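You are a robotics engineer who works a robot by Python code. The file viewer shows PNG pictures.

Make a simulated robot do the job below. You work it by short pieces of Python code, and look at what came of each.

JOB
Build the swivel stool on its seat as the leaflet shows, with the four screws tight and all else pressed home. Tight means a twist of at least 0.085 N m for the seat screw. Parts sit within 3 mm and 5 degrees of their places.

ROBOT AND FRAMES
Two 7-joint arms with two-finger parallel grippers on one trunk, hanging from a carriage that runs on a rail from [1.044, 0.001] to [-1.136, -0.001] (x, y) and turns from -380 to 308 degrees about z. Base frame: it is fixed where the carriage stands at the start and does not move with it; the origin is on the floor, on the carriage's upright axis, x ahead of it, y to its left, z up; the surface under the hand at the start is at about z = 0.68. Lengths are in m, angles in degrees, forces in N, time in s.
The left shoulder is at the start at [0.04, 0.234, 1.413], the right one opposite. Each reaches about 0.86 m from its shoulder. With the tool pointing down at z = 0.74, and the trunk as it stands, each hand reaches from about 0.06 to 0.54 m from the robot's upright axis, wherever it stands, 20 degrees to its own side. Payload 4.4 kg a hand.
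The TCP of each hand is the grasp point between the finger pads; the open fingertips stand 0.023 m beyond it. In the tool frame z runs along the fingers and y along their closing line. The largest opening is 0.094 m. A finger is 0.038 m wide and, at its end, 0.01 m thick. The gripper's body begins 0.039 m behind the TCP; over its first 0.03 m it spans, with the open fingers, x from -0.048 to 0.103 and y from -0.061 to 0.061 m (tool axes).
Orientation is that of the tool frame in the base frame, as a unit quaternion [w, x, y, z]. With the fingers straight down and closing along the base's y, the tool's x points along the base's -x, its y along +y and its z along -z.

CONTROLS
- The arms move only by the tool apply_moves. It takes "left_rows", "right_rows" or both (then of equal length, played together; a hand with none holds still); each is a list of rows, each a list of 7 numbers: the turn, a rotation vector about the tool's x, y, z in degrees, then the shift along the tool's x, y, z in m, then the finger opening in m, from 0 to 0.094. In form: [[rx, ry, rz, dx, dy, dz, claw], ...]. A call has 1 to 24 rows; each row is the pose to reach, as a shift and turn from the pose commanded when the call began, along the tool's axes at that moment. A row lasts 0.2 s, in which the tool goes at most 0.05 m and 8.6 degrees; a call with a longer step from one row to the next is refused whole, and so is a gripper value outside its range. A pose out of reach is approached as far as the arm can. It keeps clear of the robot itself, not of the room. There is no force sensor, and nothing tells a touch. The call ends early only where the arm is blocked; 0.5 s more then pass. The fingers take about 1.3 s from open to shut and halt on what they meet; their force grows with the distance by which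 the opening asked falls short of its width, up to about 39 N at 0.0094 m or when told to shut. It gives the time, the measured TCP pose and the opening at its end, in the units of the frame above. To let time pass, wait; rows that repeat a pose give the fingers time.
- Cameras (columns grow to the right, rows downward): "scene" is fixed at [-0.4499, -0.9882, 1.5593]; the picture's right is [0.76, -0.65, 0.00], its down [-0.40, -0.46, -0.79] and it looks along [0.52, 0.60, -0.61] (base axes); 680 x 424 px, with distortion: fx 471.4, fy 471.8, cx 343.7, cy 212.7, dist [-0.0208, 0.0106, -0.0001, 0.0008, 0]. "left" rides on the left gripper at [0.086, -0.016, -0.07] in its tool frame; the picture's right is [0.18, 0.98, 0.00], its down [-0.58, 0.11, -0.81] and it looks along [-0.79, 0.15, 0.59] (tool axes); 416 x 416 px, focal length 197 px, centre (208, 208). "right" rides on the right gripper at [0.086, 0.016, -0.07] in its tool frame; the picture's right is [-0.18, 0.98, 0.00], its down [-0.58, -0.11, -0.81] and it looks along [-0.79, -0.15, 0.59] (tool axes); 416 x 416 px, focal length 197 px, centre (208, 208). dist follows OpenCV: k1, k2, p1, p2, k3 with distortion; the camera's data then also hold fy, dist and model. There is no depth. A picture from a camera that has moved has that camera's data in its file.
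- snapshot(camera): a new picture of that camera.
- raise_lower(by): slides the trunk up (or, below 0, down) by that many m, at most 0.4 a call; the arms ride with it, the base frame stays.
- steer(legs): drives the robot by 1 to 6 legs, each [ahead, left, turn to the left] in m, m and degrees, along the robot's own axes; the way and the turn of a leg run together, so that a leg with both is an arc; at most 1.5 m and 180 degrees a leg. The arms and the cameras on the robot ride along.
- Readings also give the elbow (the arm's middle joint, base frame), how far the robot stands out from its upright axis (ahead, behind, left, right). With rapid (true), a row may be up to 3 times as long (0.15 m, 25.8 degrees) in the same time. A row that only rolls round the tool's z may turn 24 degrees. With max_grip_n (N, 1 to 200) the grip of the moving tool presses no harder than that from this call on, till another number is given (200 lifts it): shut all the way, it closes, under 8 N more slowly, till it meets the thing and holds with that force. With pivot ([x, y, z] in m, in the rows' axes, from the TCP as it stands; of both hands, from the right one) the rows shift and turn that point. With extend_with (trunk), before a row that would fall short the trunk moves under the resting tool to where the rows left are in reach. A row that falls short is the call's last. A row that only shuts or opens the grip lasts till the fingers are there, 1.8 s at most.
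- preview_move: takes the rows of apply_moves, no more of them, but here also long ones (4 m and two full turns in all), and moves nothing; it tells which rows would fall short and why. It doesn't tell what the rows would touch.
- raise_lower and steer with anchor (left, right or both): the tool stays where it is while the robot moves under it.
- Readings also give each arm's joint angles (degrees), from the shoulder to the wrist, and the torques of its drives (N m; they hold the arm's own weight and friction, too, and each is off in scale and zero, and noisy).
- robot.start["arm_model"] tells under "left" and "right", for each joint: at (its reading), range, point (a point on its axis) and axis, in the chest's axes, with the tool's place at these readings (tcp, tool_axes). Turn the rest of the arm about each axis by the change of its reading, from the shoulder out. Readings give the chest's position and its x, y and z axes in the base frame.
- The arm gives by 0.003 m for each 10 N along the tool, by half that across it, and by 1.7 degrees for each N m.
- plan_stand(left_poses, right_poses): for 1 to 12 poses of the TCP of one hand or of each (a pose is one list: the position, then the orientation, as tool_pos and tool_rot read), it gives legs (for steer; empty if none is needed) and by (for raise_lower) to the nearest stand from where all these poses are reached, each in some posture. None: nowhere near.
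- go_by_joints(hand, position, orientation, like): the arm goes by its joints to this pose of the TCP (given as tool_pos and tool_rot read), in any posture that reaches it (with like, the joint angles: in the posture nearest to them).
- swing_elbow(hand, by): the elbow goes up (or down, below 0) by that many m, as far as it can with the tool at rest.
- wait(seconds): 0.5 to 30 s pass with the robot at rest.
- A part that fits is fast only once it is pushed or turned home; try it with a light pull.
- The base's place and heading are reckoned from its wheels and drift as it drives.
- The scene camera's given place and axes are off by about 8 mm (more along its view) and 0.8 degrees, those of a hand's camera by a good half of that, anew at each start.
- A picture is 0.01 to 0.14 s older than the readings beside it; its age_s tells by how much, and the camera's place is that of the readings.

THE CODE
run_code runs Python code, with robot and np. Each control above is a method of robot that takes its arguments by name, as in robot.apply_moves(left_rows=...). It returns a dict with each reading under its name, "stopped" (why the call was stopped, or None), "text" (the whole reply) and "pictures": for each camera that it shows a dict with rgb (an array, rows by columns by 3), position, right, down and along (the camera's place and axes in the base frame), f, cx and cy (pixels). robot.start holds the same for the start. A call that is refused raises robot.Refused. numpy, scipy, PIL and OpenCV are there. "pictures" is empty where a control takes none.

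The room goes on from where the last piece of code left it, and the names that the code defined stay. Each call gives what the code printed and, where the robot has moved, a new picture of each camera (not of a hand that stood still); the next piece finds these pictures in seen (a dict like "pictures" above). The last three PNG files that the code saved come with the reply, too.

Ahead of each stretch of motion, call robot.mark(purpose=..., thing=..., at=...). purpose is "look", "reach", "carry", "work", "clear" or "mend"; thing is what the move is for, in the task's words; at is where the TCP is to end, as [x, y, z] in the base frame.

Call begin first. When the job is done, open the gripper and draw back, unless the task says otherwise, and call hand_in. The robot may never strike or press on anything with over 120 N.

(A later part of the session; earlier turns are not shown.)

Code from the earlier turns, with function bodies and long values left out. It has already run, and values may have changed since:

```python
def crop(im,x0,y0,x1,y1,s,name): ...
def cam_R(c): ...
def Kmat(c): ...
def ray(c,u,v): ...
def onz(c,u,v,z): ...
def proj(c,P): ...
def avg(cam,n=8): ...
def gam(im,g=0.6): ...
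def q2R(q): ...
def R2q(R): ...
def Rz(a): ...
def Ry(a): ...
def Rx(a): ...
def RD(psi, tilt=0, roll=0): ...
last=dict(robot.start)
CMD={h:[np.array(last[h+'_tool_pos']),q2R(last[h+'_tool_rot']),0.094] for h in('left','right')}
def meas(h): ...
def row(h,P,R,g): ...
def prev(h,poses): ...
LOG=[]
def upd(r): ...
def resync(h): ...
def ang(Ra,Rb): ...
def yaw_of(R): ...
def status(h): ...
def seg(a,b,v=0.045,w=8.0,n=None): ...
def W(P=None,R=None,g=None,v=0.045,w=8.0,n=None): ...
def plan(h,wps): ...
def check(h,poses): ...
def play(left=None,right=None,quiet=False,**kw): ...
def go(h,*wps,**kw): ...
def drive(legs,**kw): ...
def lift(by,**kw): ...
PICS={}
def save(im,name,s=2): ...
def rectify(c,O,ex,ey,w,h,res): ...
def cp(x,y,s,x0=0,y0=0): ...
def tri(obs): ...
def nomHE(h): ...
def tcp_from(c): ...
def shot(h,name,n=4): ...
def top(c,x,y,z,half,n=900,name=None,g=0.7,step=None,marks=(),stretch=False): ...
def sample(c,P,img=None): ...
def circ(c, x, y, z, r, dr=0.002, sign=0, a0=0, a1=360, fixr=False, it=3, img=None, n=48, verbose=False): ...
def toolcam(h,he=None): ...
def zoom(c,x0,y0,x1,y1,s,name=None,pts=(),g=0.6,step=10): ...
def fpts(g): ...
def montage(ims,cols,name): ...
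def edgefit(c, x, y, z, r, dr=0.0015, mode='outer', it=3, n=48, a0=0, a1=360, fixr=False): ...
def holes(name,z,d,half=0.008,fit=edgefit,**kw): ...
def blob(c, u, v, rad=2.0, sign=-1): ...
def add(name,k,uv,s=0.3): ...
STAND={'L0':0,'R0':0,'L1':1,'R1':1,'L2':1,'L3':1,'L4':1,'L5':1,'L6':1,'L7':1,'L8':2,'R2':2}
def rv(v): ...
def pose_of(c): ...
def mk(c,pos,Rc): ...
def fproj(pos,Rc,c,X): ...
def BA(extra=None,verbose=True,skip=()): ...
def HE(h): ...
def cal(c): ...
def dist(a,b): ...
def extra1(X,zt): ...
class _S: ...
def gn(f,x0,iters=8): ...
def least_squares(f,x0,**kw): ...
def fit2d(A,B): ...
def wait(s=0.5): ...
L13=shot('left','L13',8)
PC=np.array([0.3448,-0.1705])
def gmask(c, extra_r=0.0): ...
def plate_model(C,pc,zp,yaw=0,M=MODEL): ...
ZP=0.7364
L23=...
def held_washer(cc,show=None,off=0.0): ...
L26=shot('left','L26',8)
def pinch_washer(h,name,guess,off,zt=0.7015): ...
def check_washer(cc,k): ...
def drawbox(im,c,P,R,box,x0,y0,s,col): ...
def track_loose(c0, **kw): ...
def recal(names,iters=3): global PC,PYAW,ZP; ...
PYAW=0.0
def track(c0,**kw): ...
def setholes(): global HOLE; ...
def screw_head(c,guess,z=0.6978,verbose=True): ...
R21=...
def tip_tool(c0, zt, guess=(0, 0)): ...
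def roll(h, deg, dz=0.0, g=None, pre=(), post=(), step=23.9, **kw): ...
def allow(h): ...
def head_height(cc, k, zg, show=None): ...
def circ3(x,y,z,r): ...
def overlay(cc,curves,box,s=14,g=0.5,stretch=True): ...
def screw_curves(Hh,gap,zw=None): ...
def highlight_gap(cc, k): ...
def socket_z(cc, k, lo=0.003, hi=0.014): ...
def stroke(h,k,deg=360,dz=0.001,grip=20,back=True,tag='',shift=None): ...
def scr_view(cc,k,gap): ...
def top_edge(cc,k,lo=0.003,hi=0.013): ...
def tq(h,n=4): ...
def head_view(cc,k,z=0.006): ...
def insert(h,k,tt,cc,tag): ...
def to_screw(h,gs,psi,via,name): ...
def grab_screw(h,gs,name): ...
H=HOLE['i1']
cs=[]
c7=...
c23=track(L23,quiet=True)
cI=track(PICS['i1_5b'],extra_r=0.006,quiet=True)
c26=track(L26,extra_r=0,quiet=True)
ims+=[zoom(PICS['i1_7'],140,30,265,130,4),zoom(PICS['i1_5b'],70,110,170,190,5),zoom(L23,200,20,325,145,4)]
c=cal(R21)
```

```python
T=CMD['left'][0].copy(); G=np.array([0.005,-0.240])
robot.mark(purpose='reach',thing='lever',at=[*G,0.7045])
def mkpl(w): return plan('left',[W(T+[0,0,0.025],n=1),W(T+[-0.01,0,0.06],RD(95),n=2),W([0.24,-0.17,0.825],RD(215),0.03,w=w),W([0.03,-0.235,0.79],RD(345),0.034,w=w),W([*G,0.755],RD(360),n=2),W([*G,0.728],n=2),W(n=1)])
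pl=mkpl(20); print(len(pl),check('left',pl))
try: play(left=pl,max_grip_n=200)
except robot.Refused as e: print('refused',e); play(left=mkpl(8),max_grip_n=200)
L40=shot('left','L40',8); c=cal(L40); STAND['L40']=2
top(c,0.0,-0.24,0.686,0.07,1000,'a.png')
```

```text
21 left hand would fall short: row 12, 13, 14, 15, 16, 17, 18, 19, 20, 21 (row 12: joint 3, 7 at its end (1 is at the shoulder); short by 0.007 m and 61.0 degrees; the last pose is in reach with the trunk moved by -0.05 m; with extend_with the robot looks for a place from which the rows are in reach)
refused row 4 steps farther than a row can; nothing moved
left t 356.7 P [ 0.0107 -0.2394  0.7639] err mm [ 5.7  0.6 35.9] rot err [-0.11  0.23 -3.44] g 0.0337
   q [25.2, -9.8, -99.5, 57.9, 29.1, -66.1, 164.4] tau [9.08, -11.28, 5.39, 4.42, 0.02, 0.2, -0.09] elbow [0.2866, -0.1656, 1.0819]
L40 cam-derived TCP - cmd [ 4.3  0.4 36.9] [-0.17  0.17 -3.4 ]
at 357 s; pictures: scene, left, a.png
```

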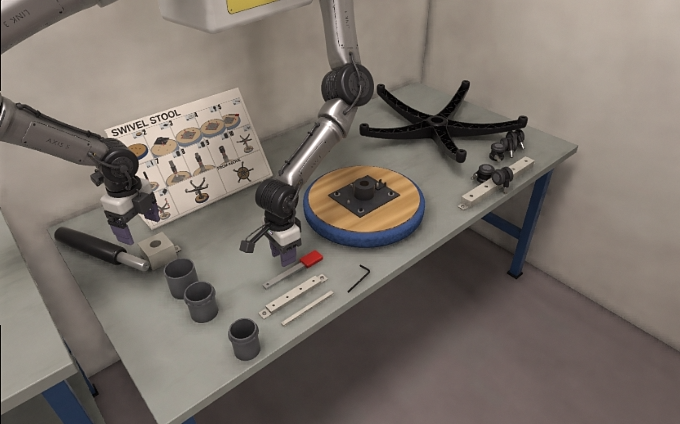

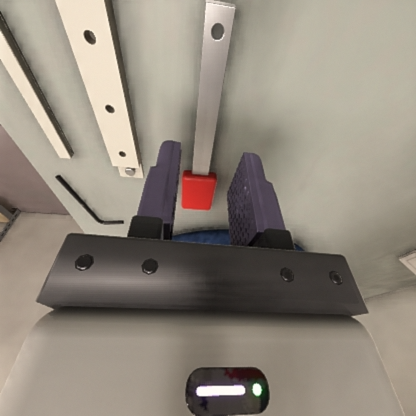

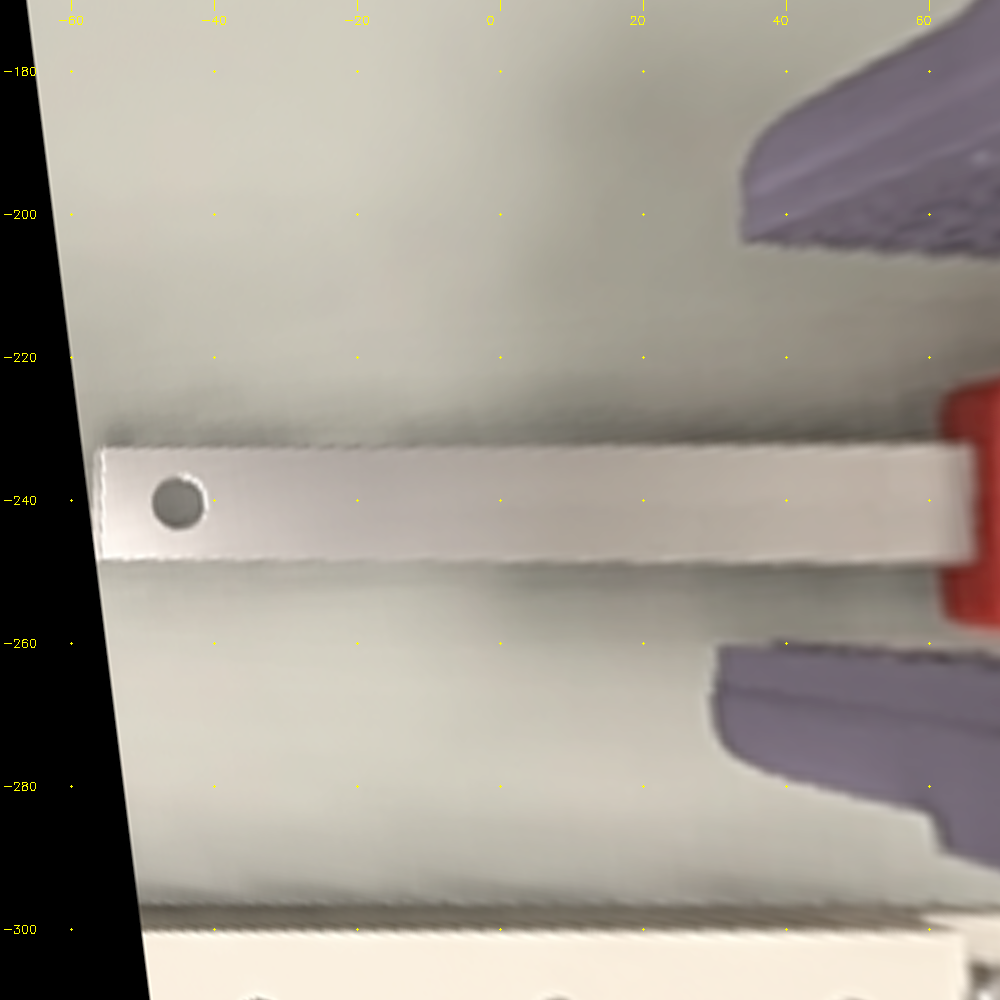

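```python
print(LOG[-1]['text']); print({k:v for k,v in LOG[-1].items() if k not in LOG[-3] or k=='stopped'})
```

```text
t: 356.7
left_tool_pos: [0.0107, -0.2394, 0.7639]
left_tool_rot: [-0.002, 0.03, 1.0, -0.001]
left_gripper_width: 0.0337
left_joint angles: [25.2, -9.8, -99.5, 57.9, 29.1, -66.1, 164.4]
left_joint torques: [9.08, -11.28, 5.39, 4.42, 0.02, 0.2, -0.09]
left_elbow: [0.2866, -0.1656, 1.0819]
left hand out of reach, approached as far as the arm can: row 17 (row 17: the arm would meet the robot's body; short by 0.011 m and 4.0 degrees)
right_tool_pos: [-0.252, -0.0683, 0.8922]
right_tool_rot: [0.0, 0.527, 0.85, 0.0]
right_gripper_width: 0.075
right_joint angles: [-39.5, 73.7, -51.2, 123.8, -2.4, -46.3, 65.2]
right_joint torques: [-3.2, 10.65, -0.59, 4.56, 0.03, -0.08, -0.05]
right_elbow: [-0.4645, -0.0749, 1.3055]
left joints allow a turn about the tool's z of: [170.0, 0.0]
trunk travel left (down, up): [-0.55, 0.22]
robot x, y, heading: [0.1164, 0.0027, -80.0]
stands out: [0.275, 0.111, 0.301, 0.665]
chest position: [0.117, 0.0005, 1.4148]
chest axes: [[0.1723, -0.9851, 0.0], [0.9851, 0.1723, -0.0001], [0.0001, 0.0, 1.0]]
{'stopped': None, 'left hand out of reach, approached as far as the arm can': "row 17 (row 17: the arm would meet the robot's body; short by 0.011 m and 4.0 degrees)"}
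at 357 s; pictures: none, as the robot has not moved
```

```python
def play(left=None,right=None,quiet=False,**kw):
    ps={h:list(x) for h,x in(('left',left),('right',right)) if x}
    n=max(len(x) for x in ps.values())
    for h in ps: ps[h]+= [ps[h][-1]]*(n-len(ps[h]))
    nc=int(np.ceil(n/24)); cuts=np.linspace(0,n,nc+1).round().astype(int)
    for a,b in zip(cuts[:-1],cuts[1:]):
        z0=last['chest position'][2]
        r=robot.apply_moves(**{h+'_rows':[row(h,*x) for x in ps[h][a:b]] for h in ps},**kw); upd(r)
        if abs(last['chest position'][2]-z0)>0.005:
            print('trunk moved',round(last['chest position'][2]-z0,3))
            for h in('left','right'):
                if h not in ps: resync(h)
        if r['stopped'] or 'out of reach' in r['text']:
            print('STOPPED',r['text'])
            for h in ps: resync(h); CMD[h][2]=ps[h][b-1][2] if ps[h][b-1][2]<0.005 or ps[h][a][2]==ps[h][b-1][2] else last[h+'_gripper_width']
            return False
        for h in ps: CMD[h]=list(ps[h][b-1])
    if not quiet:
        for h in ps: status(h)
    return True
P,R=pose_of(L40); CMD['left'][0]=P; CMD['left'][1]=R
hl=circ(c,-0.045,-0.2403,0.686,0.0037,sign=1,verbose=True)
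G=np.array([hl[0]+0.050,-0.2404])
pl=plan('left',[W([*G,0.74],RD(0),0.03,n=1),W([*G,0.715],n=2),W([*G,0.705],n=2),W(n=1)]); print(check('left',pl))
```

```text
circle -0.0451 -0.2405 r 0.0037 res 0.05
left hand would fall short: row 1, 2, 3, 4, 5, 6 (row 1: the arm would meet the robot's body; short by 0.024 m and 3.0 degrees; the last pose is in reach with the trunk moved by -0.1 m; with extend_with the robot looks for a place from which the rows are in reach)
at 357 s; pictures: scene
```

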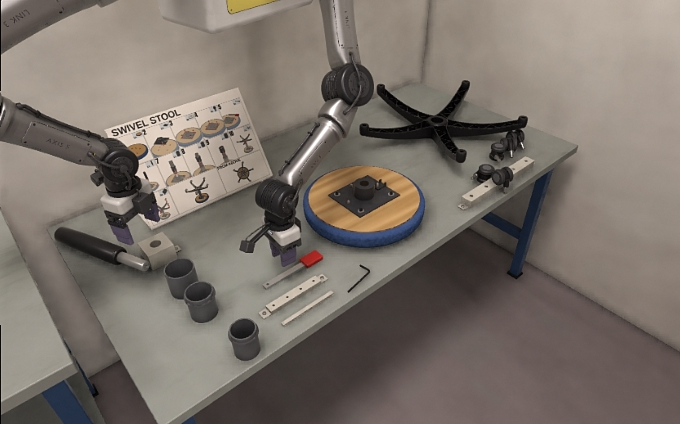

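```python
def rail(dx,turn=0,**kw):
    hd=np.radians(last['robot x, y, heading'][2]); legs=[]
    if dx: legs.append([dx*np.cos(hd),-dx*np.sin(hd),0])
    if turn: legs.append([0,0,turn])
    return drive(legs,**kw)
rail(-0.08,anchor='left')
L41=shot('left','L41',8); c=cal(L41); P,R=pose_of(L41); CMD['left'][0]=P; CMD['left'][1]=R
hl=circ(c,-0.045,-0.2403,0.686,0.0037,dr=0.003,sign=1,verbose=True)
G=np.array([hl[0]+0.050,hl[1]])
pl=plan('left',[W([*G,0.74],RD(0),0.03,n=1),W([*G,0.715],n=2),W([*G,0.705],n=2),W(n=1)]); txt=check('left',pl); print(txt)
if txt.startswith('every'):
    play(left=pl); L42=shot('left','L42',8); c=cal(L42); top(c,-0.02,-0.24,0.686,0.05,1000,'a.png')
```

```text
t: 359.4
left_tool_pos: [0.0084, -0.2396, 0.7633]
left_tool_rot: [0.0, 0.031, 1.0, -0.001]
left_gripper_width: 0.0337
left_joint angles: [27.1, 2.8, -99.1, 71.7, 28.6, -67.1, 164.8]
left_joint torques: [9.92, -7.06, 6.16, 4.26, 0.07, 0.08, 0.02]
left_elbow: [0.2894, -0.1638, 1.078]
right_tool_pos: [-0.3327, -0.0686, 0.8924]
right_tool_rot: [0.0, 0.528, 0.849, 0.0]
right_gripper_width: 0.075
right_joint angles: [-39.5, 73.7, -51.2, 123.8, -2.4, -46.3, 65.2]
right_joint torques: [-2.79, 10.03, -0.52, 4.69, 0.09, -0.13, -0.07]
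right_elbow: [-0.5453, -0.075, 1.3032]
trunk travel left (down, up): [-0.55, 0.22]
robot x, y, heading: [0.034, -0.0024, -80.1]
stands out: [0.286, 0.111, 0.299, 0.665]
chest position: [0.0362, -0.0006, 1.4126]
chest axes: [[0.1708, -0.9853, 0.0001], [0.9853, 0.1708, -0.0001], [0.0001, 0.0002, 1.0]]
L41 cam-derived TCP - cmd [ 0.3 -1.2 -0. ] [-0.09  0.13  0.03]
circle -0.0451 -0.2406 r 0.0036 res 0.04
every row is in reach
left t 360.6 P [ 0.0057 -0.239   0.7051] err mm [0.8 1.6 0.1] rot err [ 0.11  0.   -0.23] g 0.0303
   q [17.9, -3.1, -87.2, 53.3, 20.9, -59.2, 155.9] tau [9.31, -7.88, 4.19, 4.95, -0.06, 0.15, 0.0] elbow [0.2414, -0.1256, 1.0588]
L42 cam-derived TCP - cmd [-0.4  1.5  0.7] [ 0.13  0.06 -0.11]
at 361 s; pictures: scene, right, left, a.png
```

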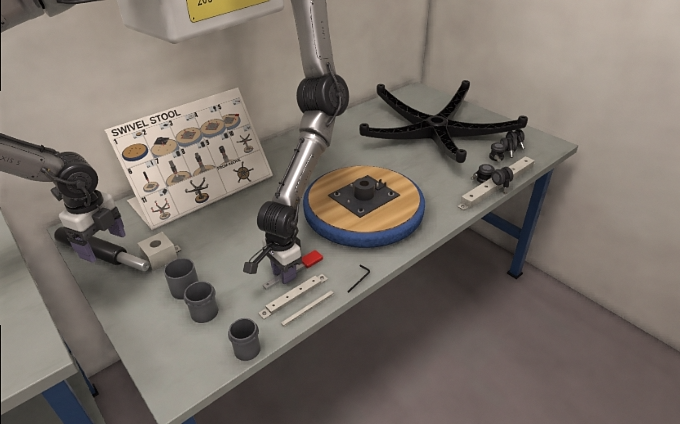

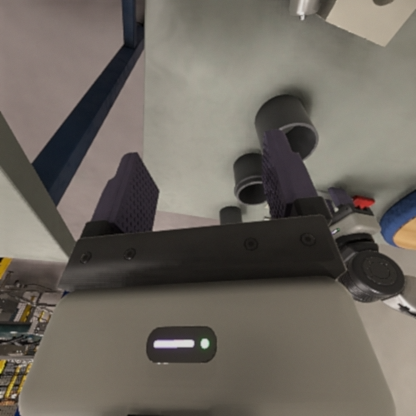

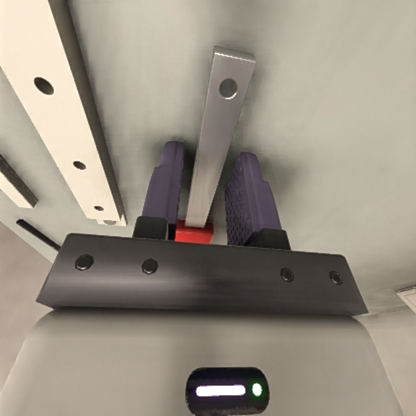

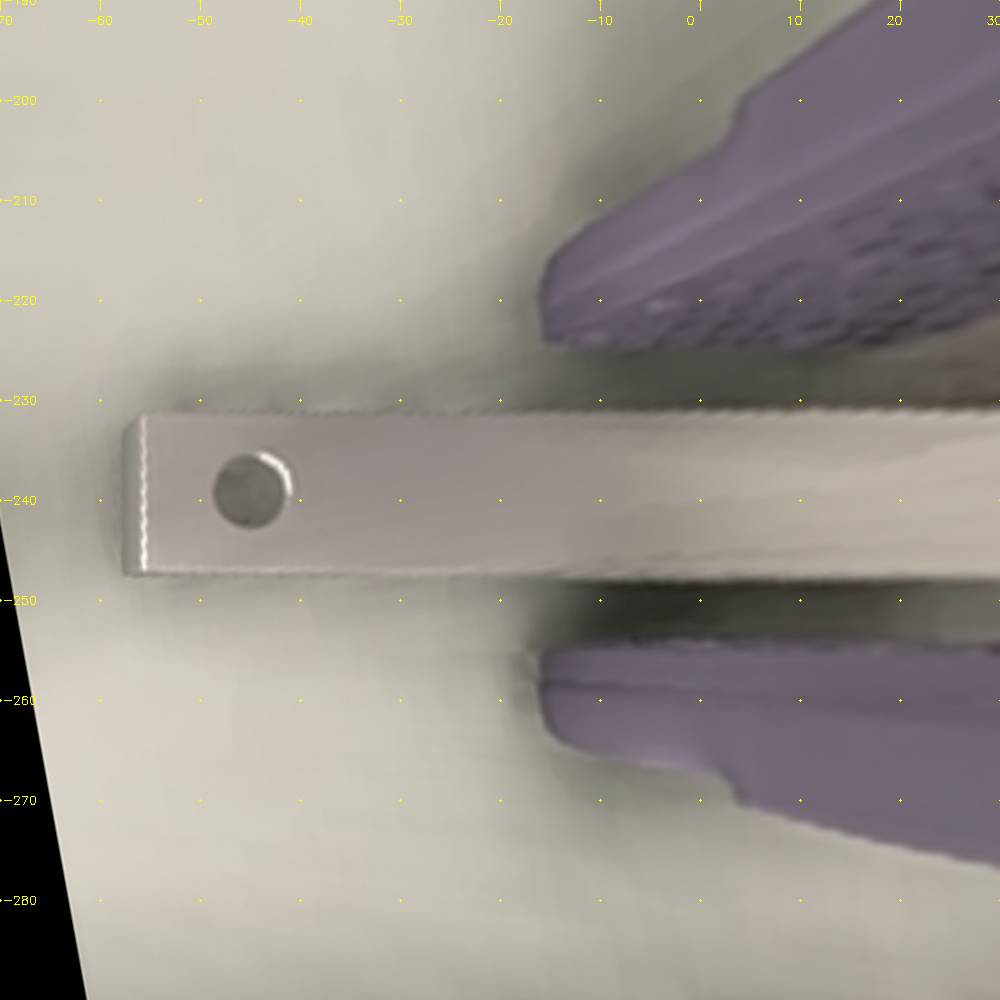

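```python
go('left',W(CMD['left'][0]+[0,0,-0.0005],g=0.02,n=1),W(g=0.0,n=1),max_grip_n=200)
L43=shot('left','L43',8); c=cal(L43); P,R=pose_of(L43)
hl=circ(c,-0.0448,-0.239,0.6857,0.0037,dr=0.002,sign=1,verbose=True); lev=R.T@(np.array([hl[0],hl[1],0.6857])-P); print('hole in tool',lev*1000)
PIN=np.array([*(PC+Rz(PYAW)[:2,:2]@[0.055,0]),ZP+0.003]); print(PIN)
if 0.012<last['left_gripper_width']<0.018:
    Q=PIN+[0,0,0.006]-RD(PYAW)@lev; T=CMD['left'][0].copy()
    robot.mark(purpose='carry',thing='lever',at=list(Q))
    pl=plan('left',[W(T+[0,0,0.02],n=1),W(T+[0.01,0,0.065],n=1),W([0.1,-0.225,0.825]),W([Q[0]-0.005,Q[1],0.828],RD(PYAW)),W(Q+[0,0,0.04],n=1),W(Q+[0,0,0.017],n=3),W(n=1)]); txt=check('left',pl+[(Q,RD(0),0)]); print(txt)
    if txt.startswith('every'):
        play(left=pl); L44=shot('left','L44',10); cc=track(L44,extra_r=0.012,name='b.png')
        hw=cc['Pt']+cc['Rt']@lev; f=circ(cc,hw[0],hw[1],hw[2],0.0037,dr=0.002,sign=0,verbose=True); print('hole-pin',(hw-PIN)*1000)
        montage([top(cc,hw[0]+0.008,hw[1],hw[2],0.025,600,marks=[(*hw[:2],0.0037)]),top(cc,PIN[0]+0.008,PIN[1],PIN[2]+0.012,0.025,600,marks=[(*PIN[:2],0.0022)])],2,'a.png')
```

```text
left t 361.8 P [ 0.0054 -0.2391  0.7054] err mm [0.5 1.5 0.9] rot err [ 0.11  0.11 -0.23] g 0.015
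   q [17.9, -3.1, -87.2, 53.4, 20.9, -59.2, 156.0] tau [8.3, -8.24, 4.6, 4.53, 0.13, 0.15, -0.02] elbow [0.2427, -0.125, 1.0594]
L43 cam-derived TCP - cmd [-0.7  1.5  1.4] [ 0.09  0.11 -0.11]
circle -0.0450 -0.2388 r 0.0036 res 0.02
hole in tool [49.73334932  0.16797304 20.02965262]
[ 0.3993518  -0.17094027  0.73972784]
every row is in reach
left t 365.7 P [ 0.4496 -0.1702  0.782 ] err mm [ 0.5  0.9 -0.8] rot err [ 0.11  0.11 -0.29] g 0.015
   q [11.2, 57.6, -73.2, 92.9, 37.2, -44.8, 131.9] tau [6.86, 11.5, 6.54, 2.57, -0.08, 0.13, 0.02] elbow [0.5779, -0.0003, 1.1935]
L44 cam-derived TCP - cmd [-0.2  1.6 -0.4] [-0.08  0.14 -0.17]
track shift [ 0.15 -0.28  0.46  0.02  0.02  0.24] sd [0.09 0.16 0.08] {0: (90, 0.0, 0.1), 1: (12, -0.0, 0.2)} TCP [ 449.3  -169.74  782.63] -cmd [ 0.22  1.32 -0.13]
circle 0.3996 -0.1695 r 0.0034 res 0.07
hole-pin [ 0.16817755  1.32493857 22.99238342]
at 366 s; pictures: scene, left, b.png, a.png
```

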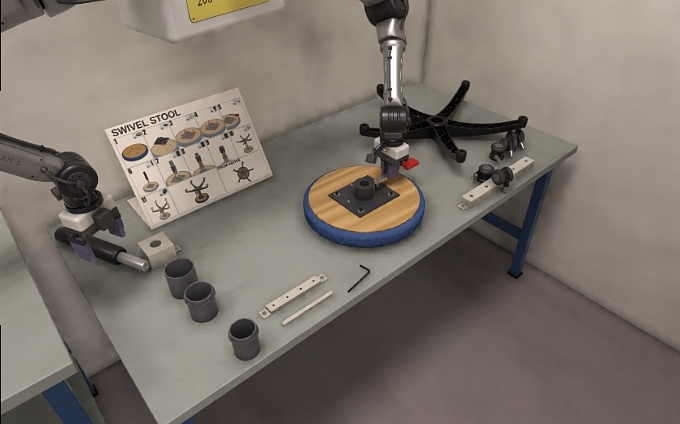

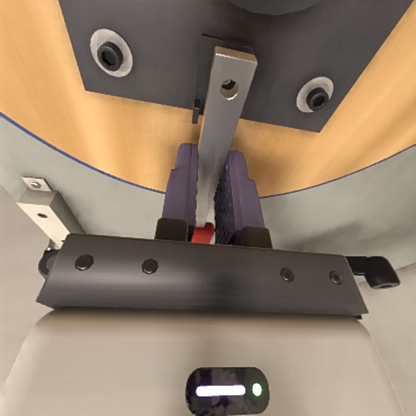

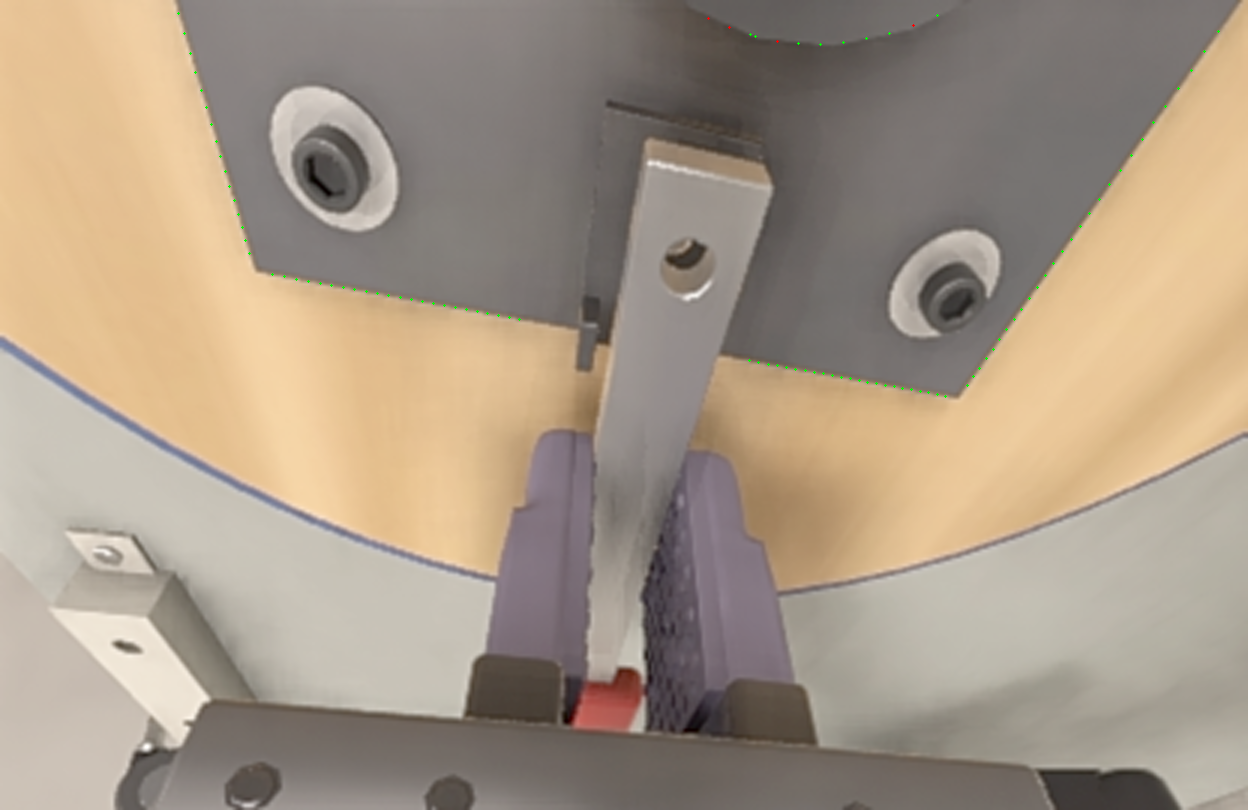

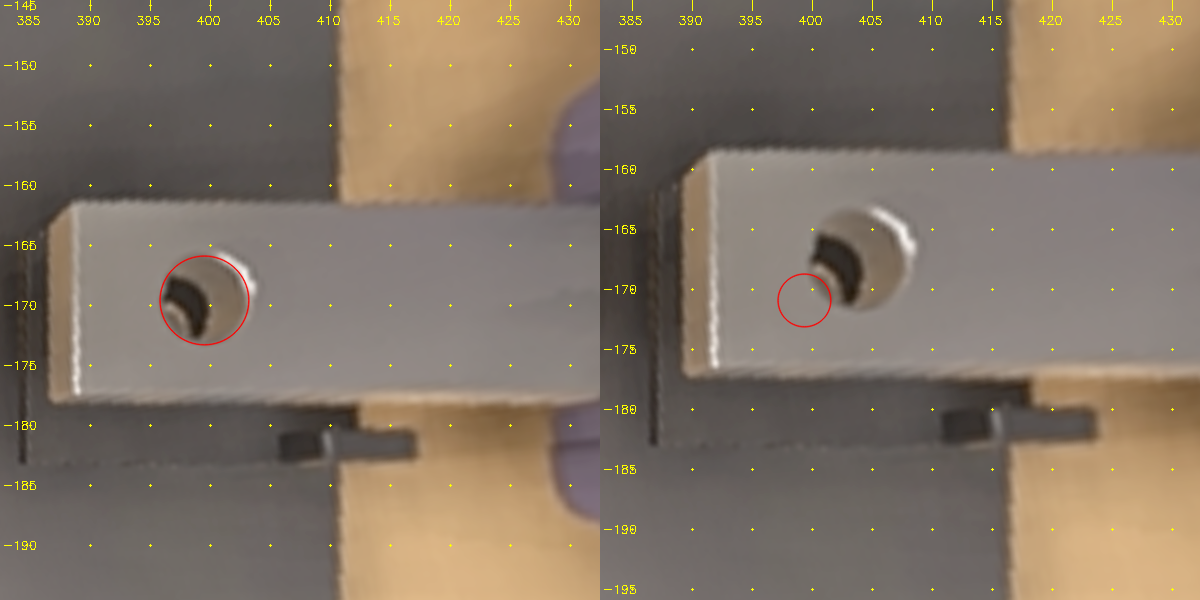

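```python
T=CMD['left'][0].copy(); T[:2]-=(hw-PIN)[:2]*0.85
go('left',W(T+[0,0,-0.0035],n=1),W(n=1),quiet=True)
cc=track(shot('left','L45',8),extra_r=0.012); hw=cc['Pt']+cc['Rt']@lev; e=hw-PIN; print('hole-pin',e*1000)
if np.linalg.norm(e[:2])<0.0012:
    robot.mark(purpose='work',thing='lever',at=list(Q))
    T=CMD['left'][0].copy(); T[:2]-=e[:2]*0.8; T[2]-=e[2]-0.006+0.0015
    go('left',W(T,v=0.003))
    L46=shot('left','L46',8); cc=track(L46,extra_r=0.012); hw=cc['Pt']+cc['Rt']@lev; print('hole-pin',(hw-PIN)*1000)
    montage([zoom(L44,180,30,280,150,6),zoom(L46,180,30,280,150,6)],2,'a.png')
```

```text
L45 cam-derived TCP - cmd [-0.8  2.1 -1.6] [ 0.06  0.16 -0.16]
track shift [-0.1  -0.38  1.19  0.01  0.05  0.26] sd [0.12 0.14 0.09] {0: (90, 0.0, 0.1), 1: (15, 0.01, 0.21)} TCP [ 448.49 -170.58  779.26] -cmd [-0.46  1.6   0.  ]
hole-pin [-0.66383691  0.47948279 19.66591185]
left t 367.6 P [ 0.4503 -0.1701  0.767 ] err mm [0.8 2.5 2.9] rot err [ 0.11  0.11 -0.29] g 0.015
   q [11.1, 55.6, -73.2, 89.3, 37.7, -43.5, 130.4] tau [6.84, 10.91, 6.13, 0.47, -0.02, 0.35, -0.12] elbow [0.5687, -0.0042, 1.183]
L46 cam-derived TCP - cmd [0.9 1.2 3.2] [ 0.09  0.13 -0.18]
track shift [-0.46 -0.81  0.88  0.03  0.12  0.26] sd [0.11 0.21 0.09] {0: (85, 0.0, 0.1), 1: (16, -0.05, 0.35)} TCP [ 449.66 -171.13  767.87] -cmd [0.19 1.44 3.78]
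hole-pin [ 0.48962898 -0.04326651  8.32878773]
at 368 s; pictures: scene, left, a.png
```

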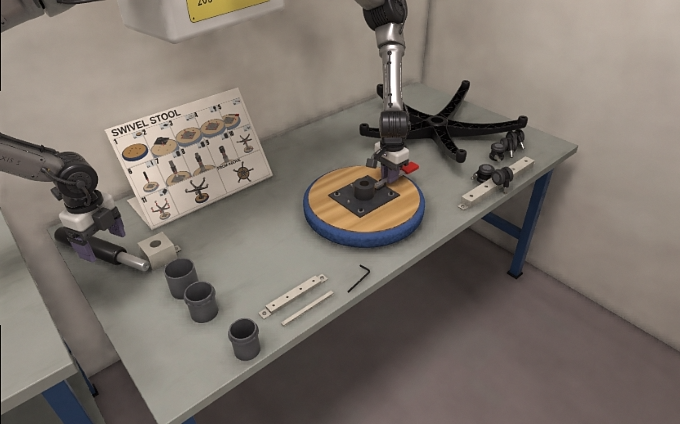

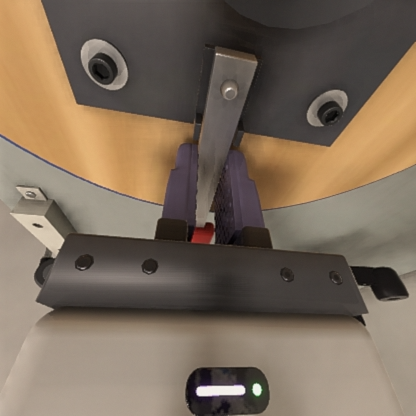

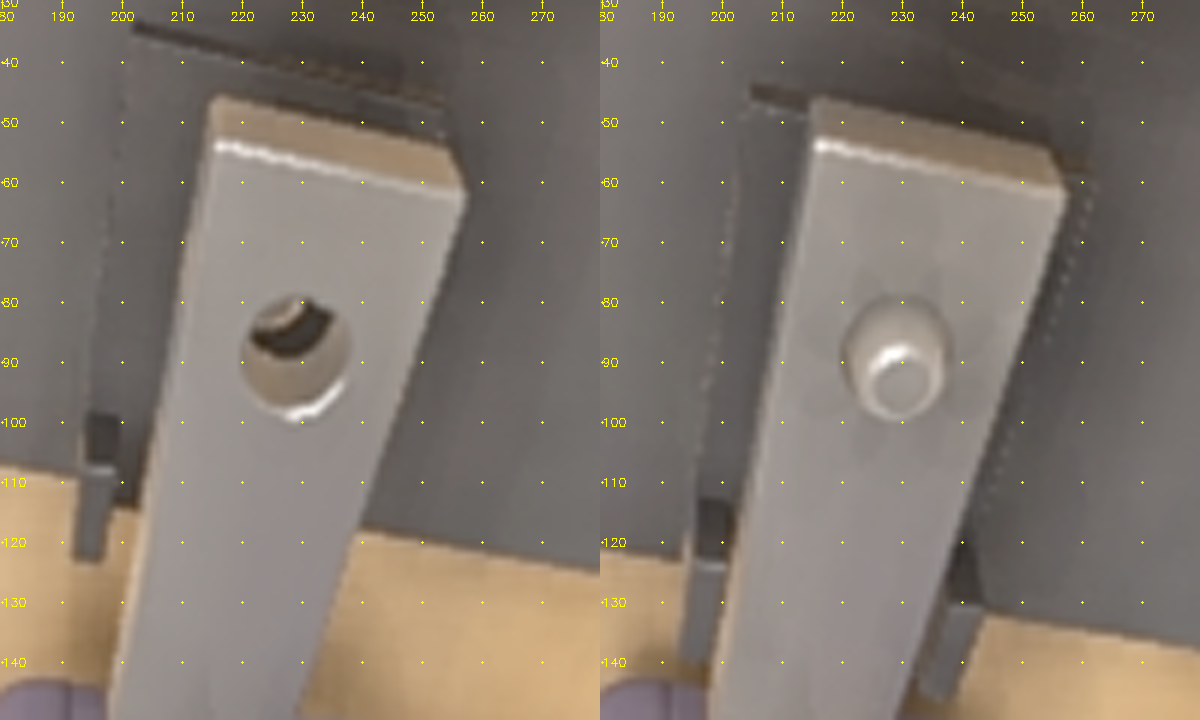

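```python
def lever_state(name):
    c0=shot('left',name,8); cc=track(c0,extra_r=0.012); hw=cc['Pt']+cc['Rt']@lev
    print('hole-pin (if fixed in the grip)',((hw-PIN)*1000).round(2))
    # height of the bar's top from its end edge, which lies 10.5 mm before the pin
    zs=np.arange(0.003,0.014,0.0001); I=sample(cc,np.array([[[PIN[0]-0.0105,PIN[1]+y,PIN[2]+z] for y in(-0.005,-0.002,0,0.002,0.005)] for z in zs])).mean(1)
    print('end edge height',zs[I.argmax()]*1000); return cc
T=CMD['left'][0].copy()
go('left',W(T+[0,0,-0.005],n=3))
cc=lever_state('L47')
montage([zoom(L46,180,30,280,150,6),zoom(PICS['L47'],180,30,280,150,6)],2,'a.png')
```

```text
left t 368.3 P [ 0.4503 -0.1702  0.7669] err mm [0.8 2.4 7.8] rot err [ 0.23  0.11 -0.29] g 0.015
   q [11.1, 55.4, -73.2, 89.3, 37.8, -43.6, 130.3] tau [4.86, 8.11, 4.94, -2.89, -0.84, 0.54, 0.04] elbow [0.5703, -0.0047, 1.1812]
L47 cam-derived TCP - cmd [1.  1.1 8.1] [ 0.18  0.16 -0.16]
track shift [-0.5  -0.77  0.91  0.03  0.11  0.27] sd [0.1  0.17 0.08] {0: (85, -0.0, 0.1), 1: (16, -0.0, 0.29)} TCP [ 449.66 -171.16  767.81] -cmd [0.19 1.41 8.72]
hole-pin (if fixed in the grip) [ 0.49 -0.06  8.27]
end edge height 9.299999999999988
at 368 s; pictures: scene, a.png
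```

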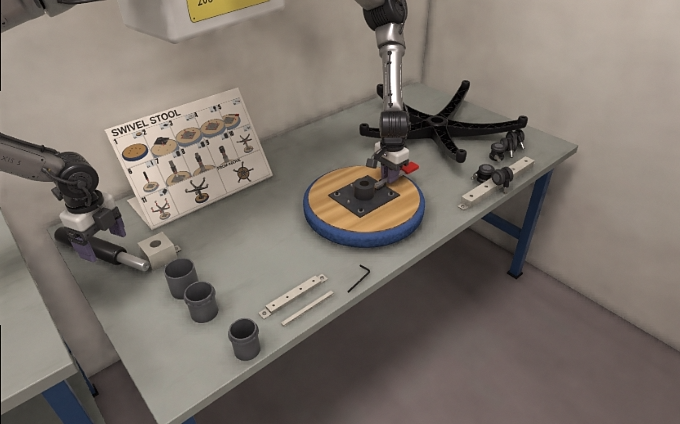

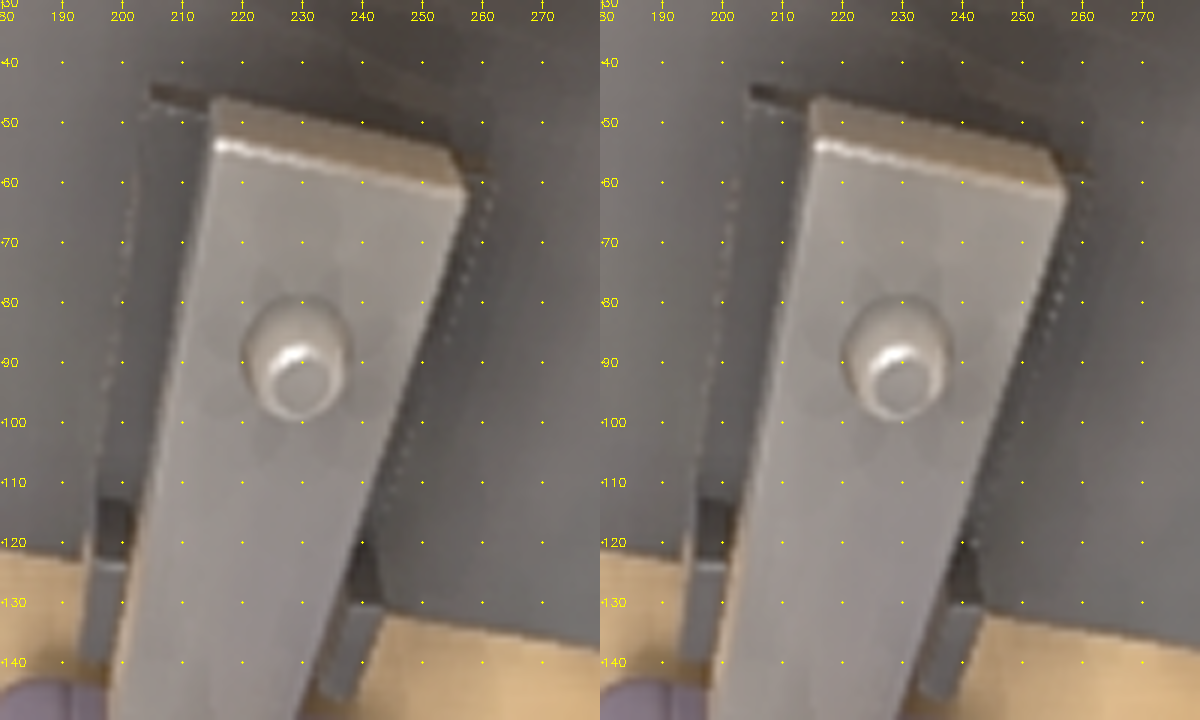

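```python
T=CMD['left'][0].copy(); z_seat=cc['Pt'][2]
go('left',W([T[0],T[1]+0.0007,z_seat-0.0005],n=2),W([T[0],T[1]+0.0007,z_seat+0.003],n=2))
cc=lever_state('L48'); print('rise mm',(cc['Pt'][2]-z_seat)*1000)
montage([zoom(PICS['L47'],180,30,280,150,6),zoom(PICS['L48'],180,30,280,150,6)],2,'a.png')
```

```text
left t 369.5 P [ 0.4492 -0.1717  0.7704] err mm [-0.3  0.2 -0.4] rot err [ 0.11  0.11 -0.29] g 0.015
   q [10.9, 55.9, -72.8, 90.1, 37.4, -44.0, 130.6] tau [7.48, 11.4, 6.67, 3.02, 0.06, 0.35, 0.04] elbow [0.5719, -0.0007, 1.183]
L48 cam-derived TCP - cmd [-1.   1.5  0.4] [ 0.07  0.13 -0.31]
track shift [ 0.44 -1.01  0.16  0.06  0.01  0.31] sd [0.08 0.28 0.08] {0: (87, 0.0, 0.09), 1: (16, -0.1, 0.35)} TCP [ 449.2  -171.55  770.96] -cmd [-0.27  0.32  0.15]
hole-pin (if fixed in the grip) [ 0.07 -0.44 11.32]
end edge height 10.799999999999986
rise mm 3.154883934454178
at 370 s; pictures: scene, left, a.png
```

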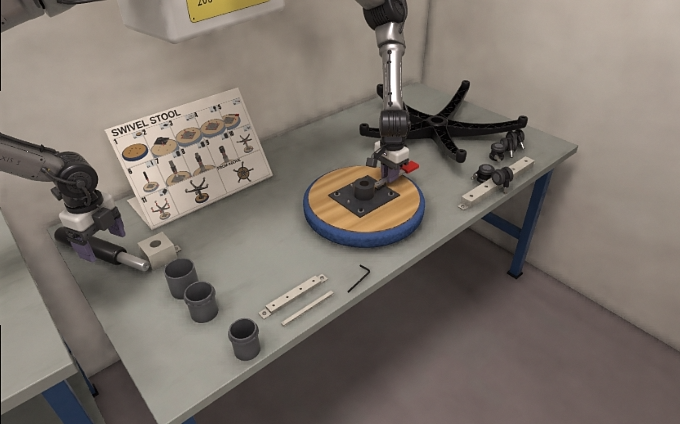

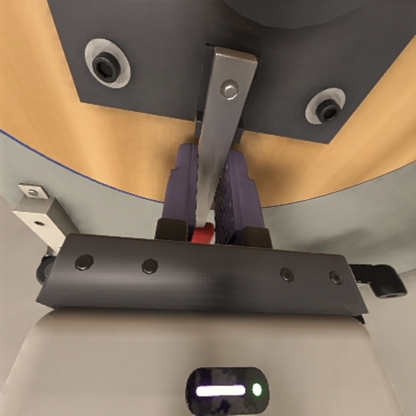

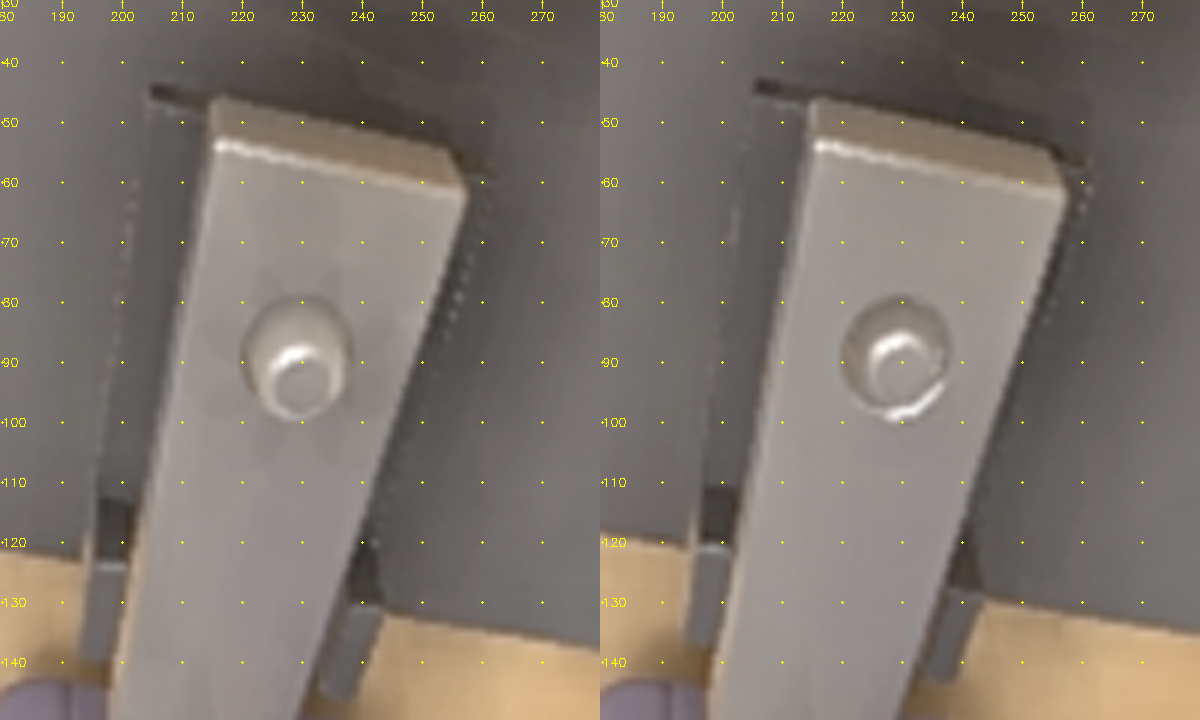

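```python
import inspect
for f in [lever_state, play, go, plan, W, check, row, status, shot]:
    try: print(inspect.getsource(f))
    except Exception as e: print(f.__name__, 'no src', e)
print(CMD['left'][0], CMD['left'][2], z_seat)
status()
lever_state('lev_now')
```

```text
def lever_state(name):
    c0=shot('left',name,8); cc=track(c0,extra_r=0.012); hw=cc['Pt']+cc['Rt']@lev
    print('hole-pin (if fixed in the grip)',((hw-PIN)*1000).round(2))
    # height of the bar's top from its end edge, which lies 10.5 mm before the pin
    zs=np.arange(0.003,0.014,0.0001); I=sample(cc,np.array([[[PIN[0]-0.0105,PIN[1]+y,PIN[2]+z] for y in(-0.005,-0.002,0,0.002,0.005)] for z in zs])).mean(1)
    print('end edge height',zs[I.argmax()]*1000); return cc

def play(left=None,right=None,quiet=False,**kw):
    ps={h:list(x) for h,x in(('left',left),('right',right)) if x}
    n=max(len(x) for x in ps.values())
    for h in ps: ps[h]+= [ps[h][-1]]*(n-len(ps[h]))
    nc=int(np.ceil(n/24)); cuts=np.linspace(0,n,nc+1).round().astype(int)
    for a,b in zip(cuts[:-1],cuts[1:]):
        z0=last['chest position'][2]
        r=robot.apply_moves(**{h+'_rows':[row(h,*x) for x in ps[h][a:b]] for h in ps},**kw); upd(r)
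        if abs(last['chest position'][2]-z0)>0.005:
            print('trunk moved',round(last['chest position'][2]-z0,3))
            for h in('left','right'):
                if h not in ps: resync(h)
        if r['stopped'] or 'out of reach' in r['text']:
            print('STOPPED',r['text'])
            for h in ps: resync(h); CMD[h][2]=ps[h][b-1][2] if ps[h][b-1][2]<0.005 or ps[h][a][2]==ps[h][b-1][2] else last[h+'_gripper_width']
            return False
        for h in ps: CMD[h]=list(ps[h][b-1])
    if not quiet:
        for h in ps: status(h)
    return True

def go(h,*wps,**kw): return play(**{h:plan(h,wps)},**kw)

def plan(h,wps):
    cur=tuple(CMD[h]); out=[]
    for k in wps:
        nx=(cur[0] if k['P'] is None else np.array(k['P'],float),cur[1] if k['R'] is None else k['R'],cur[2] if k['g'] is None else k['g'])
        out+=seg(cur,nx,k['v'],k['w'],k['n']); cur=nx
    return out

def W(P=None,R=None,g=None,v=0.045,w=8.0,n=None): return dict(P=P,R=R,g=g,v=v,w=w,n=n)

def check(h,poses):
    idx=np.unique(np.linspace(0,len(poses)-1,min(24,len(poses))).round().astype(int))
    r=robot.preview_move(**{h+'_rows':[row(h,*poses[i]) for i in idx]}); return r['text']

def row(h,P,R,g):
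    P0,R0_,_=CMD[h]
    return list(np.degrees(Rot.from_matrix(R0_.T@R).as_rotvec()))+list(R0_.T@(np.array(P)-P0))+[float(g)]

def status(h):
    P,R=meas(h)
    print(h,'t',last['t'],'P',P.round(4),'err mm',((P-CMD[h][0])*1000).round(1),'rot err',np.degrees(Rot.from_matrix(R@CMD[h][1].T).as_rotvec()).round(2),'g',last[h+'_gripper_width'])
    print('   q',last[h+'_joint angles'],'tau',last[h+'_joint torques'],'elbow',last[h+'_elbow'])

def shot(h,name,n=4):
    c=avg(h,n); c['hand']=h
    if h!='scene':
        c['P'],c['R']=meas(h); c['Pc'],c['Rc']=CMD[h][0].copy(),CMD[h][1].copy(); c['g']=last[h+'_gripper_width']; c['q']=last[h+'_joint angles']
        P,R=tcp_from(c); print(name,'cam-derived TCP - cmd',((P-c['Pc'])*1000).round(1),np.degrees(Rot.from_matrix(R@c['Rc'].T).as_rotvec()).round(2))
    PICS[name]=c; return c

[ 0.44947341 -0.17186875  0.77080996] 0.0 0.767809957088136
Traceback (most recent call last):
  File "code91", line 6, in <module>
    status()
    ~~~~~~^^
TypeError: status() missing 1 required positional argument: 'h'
at 370 s; pictures: none, as the robot has not moved
```

```python
status('left')
cc=lever_state('lev_now')
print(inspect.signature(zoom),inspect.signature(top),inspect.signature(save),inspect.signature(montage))
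c=PICS['lev_now']
zoom(c,100,100,316,316,4,'a.png')
s=shot('scene','S_now',8)
zoom(s,0,0,680,424,2,'b.png')
zoom(s,300,130,460,260,7,'c.png')
```

```text
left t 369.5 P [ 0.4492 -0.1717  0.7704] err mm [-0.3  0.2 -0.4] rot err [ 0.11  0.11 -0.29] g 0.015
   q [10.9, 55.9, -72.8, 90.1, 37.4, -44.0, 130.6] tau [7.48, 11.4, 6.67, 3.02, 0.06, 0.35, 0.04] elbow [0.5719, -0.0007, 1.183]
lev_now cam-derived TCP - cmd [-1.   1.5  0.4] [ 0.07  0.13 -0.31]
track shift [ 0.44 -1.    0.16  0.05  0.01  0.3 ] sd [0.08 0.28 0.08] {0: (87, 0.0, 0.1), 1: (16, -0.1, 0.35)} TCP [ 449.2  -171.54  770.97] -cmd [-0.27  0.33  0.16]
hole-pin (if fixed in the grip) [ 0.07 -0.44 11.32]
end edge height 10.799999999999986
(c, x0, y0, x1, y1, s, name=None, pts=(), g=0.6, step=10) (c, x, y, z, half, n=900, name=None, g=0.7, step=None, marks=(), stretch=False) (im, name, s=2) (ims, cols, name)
at 370 s; pictures: a.png, b.png, c.png
```

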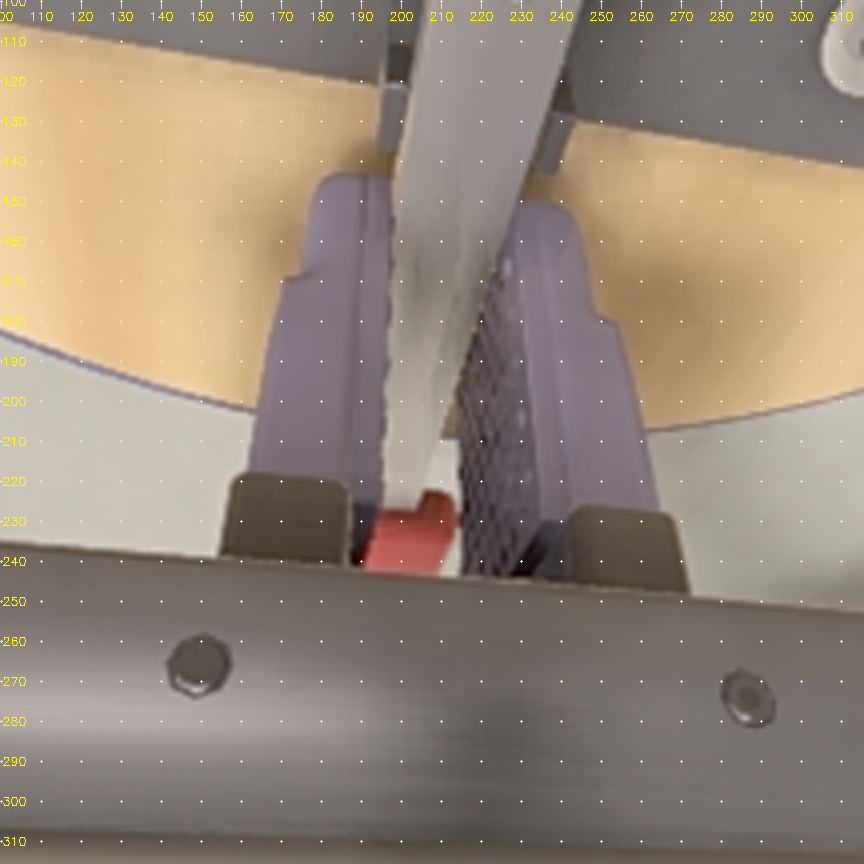

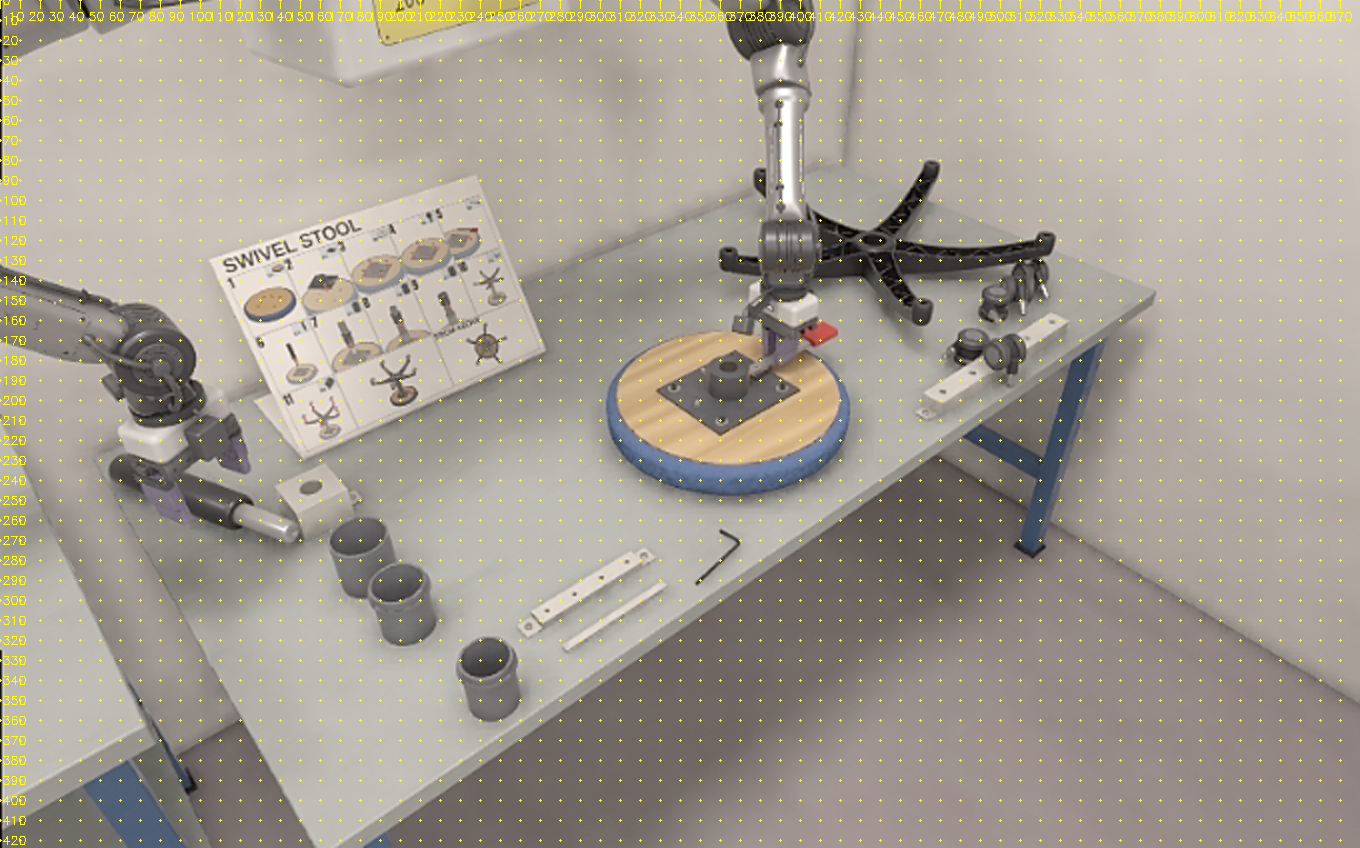

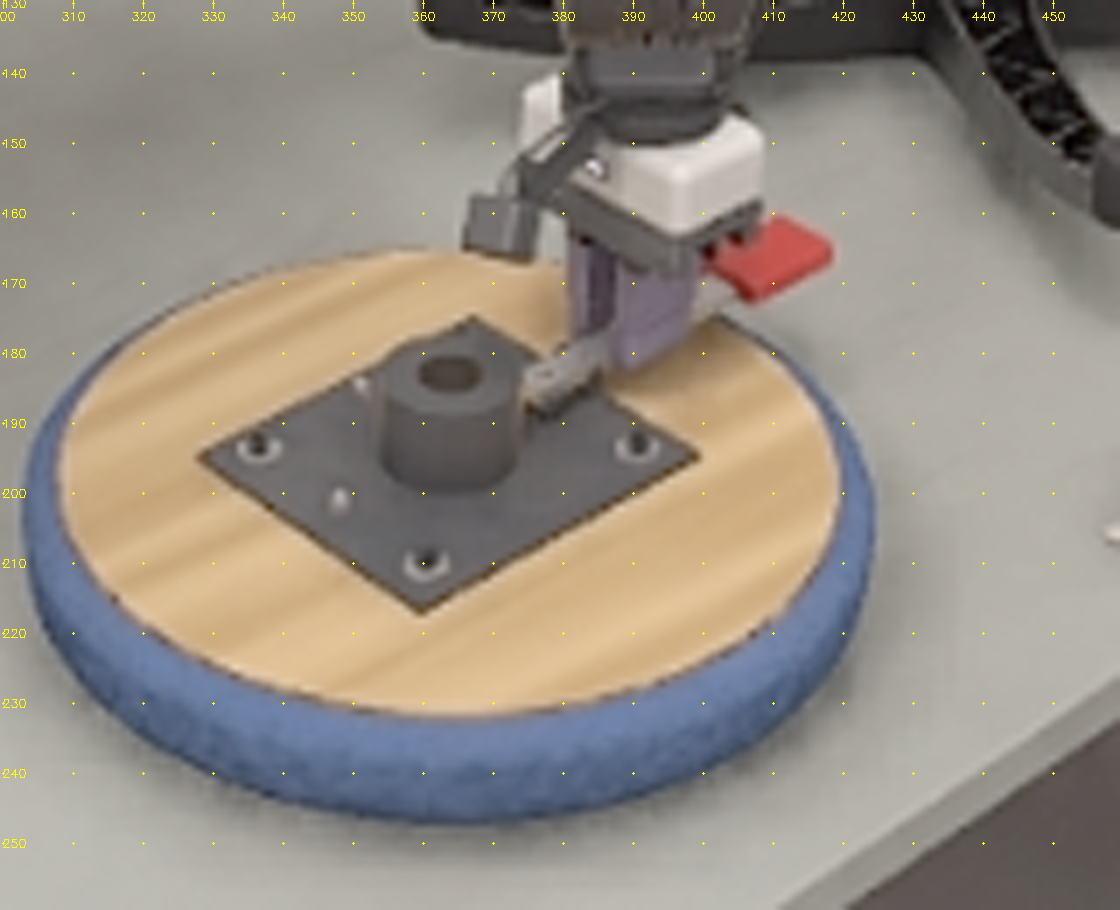

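```python
print(list(PICS.keys())[-25:])
c=PICS['lev_now']
zoom(c,0,0,416,416,2,'a.png')
zoom(c,170,0,290,150,7,'b.png')
print(lev)
```

```text
['i1_h', 'i1_0', 'i1_1', 'i1_in', 'i1_1b', 'i1_2f', 'i1_2b', 'i1_3f', 'i1_3b', 'i1_4f', 'i1_4b', 'i1_5f', 'i1_5b', 'i1_7', 'L40', 'L41', 'L42', 'L43', 'L44', 'L45', 'L46', 'L47', 'L48', 'lev_now', 'S_now']
[0.04973335 0.00016797 0.02002965]
at 370 s; pictures: a.png, b.png
```

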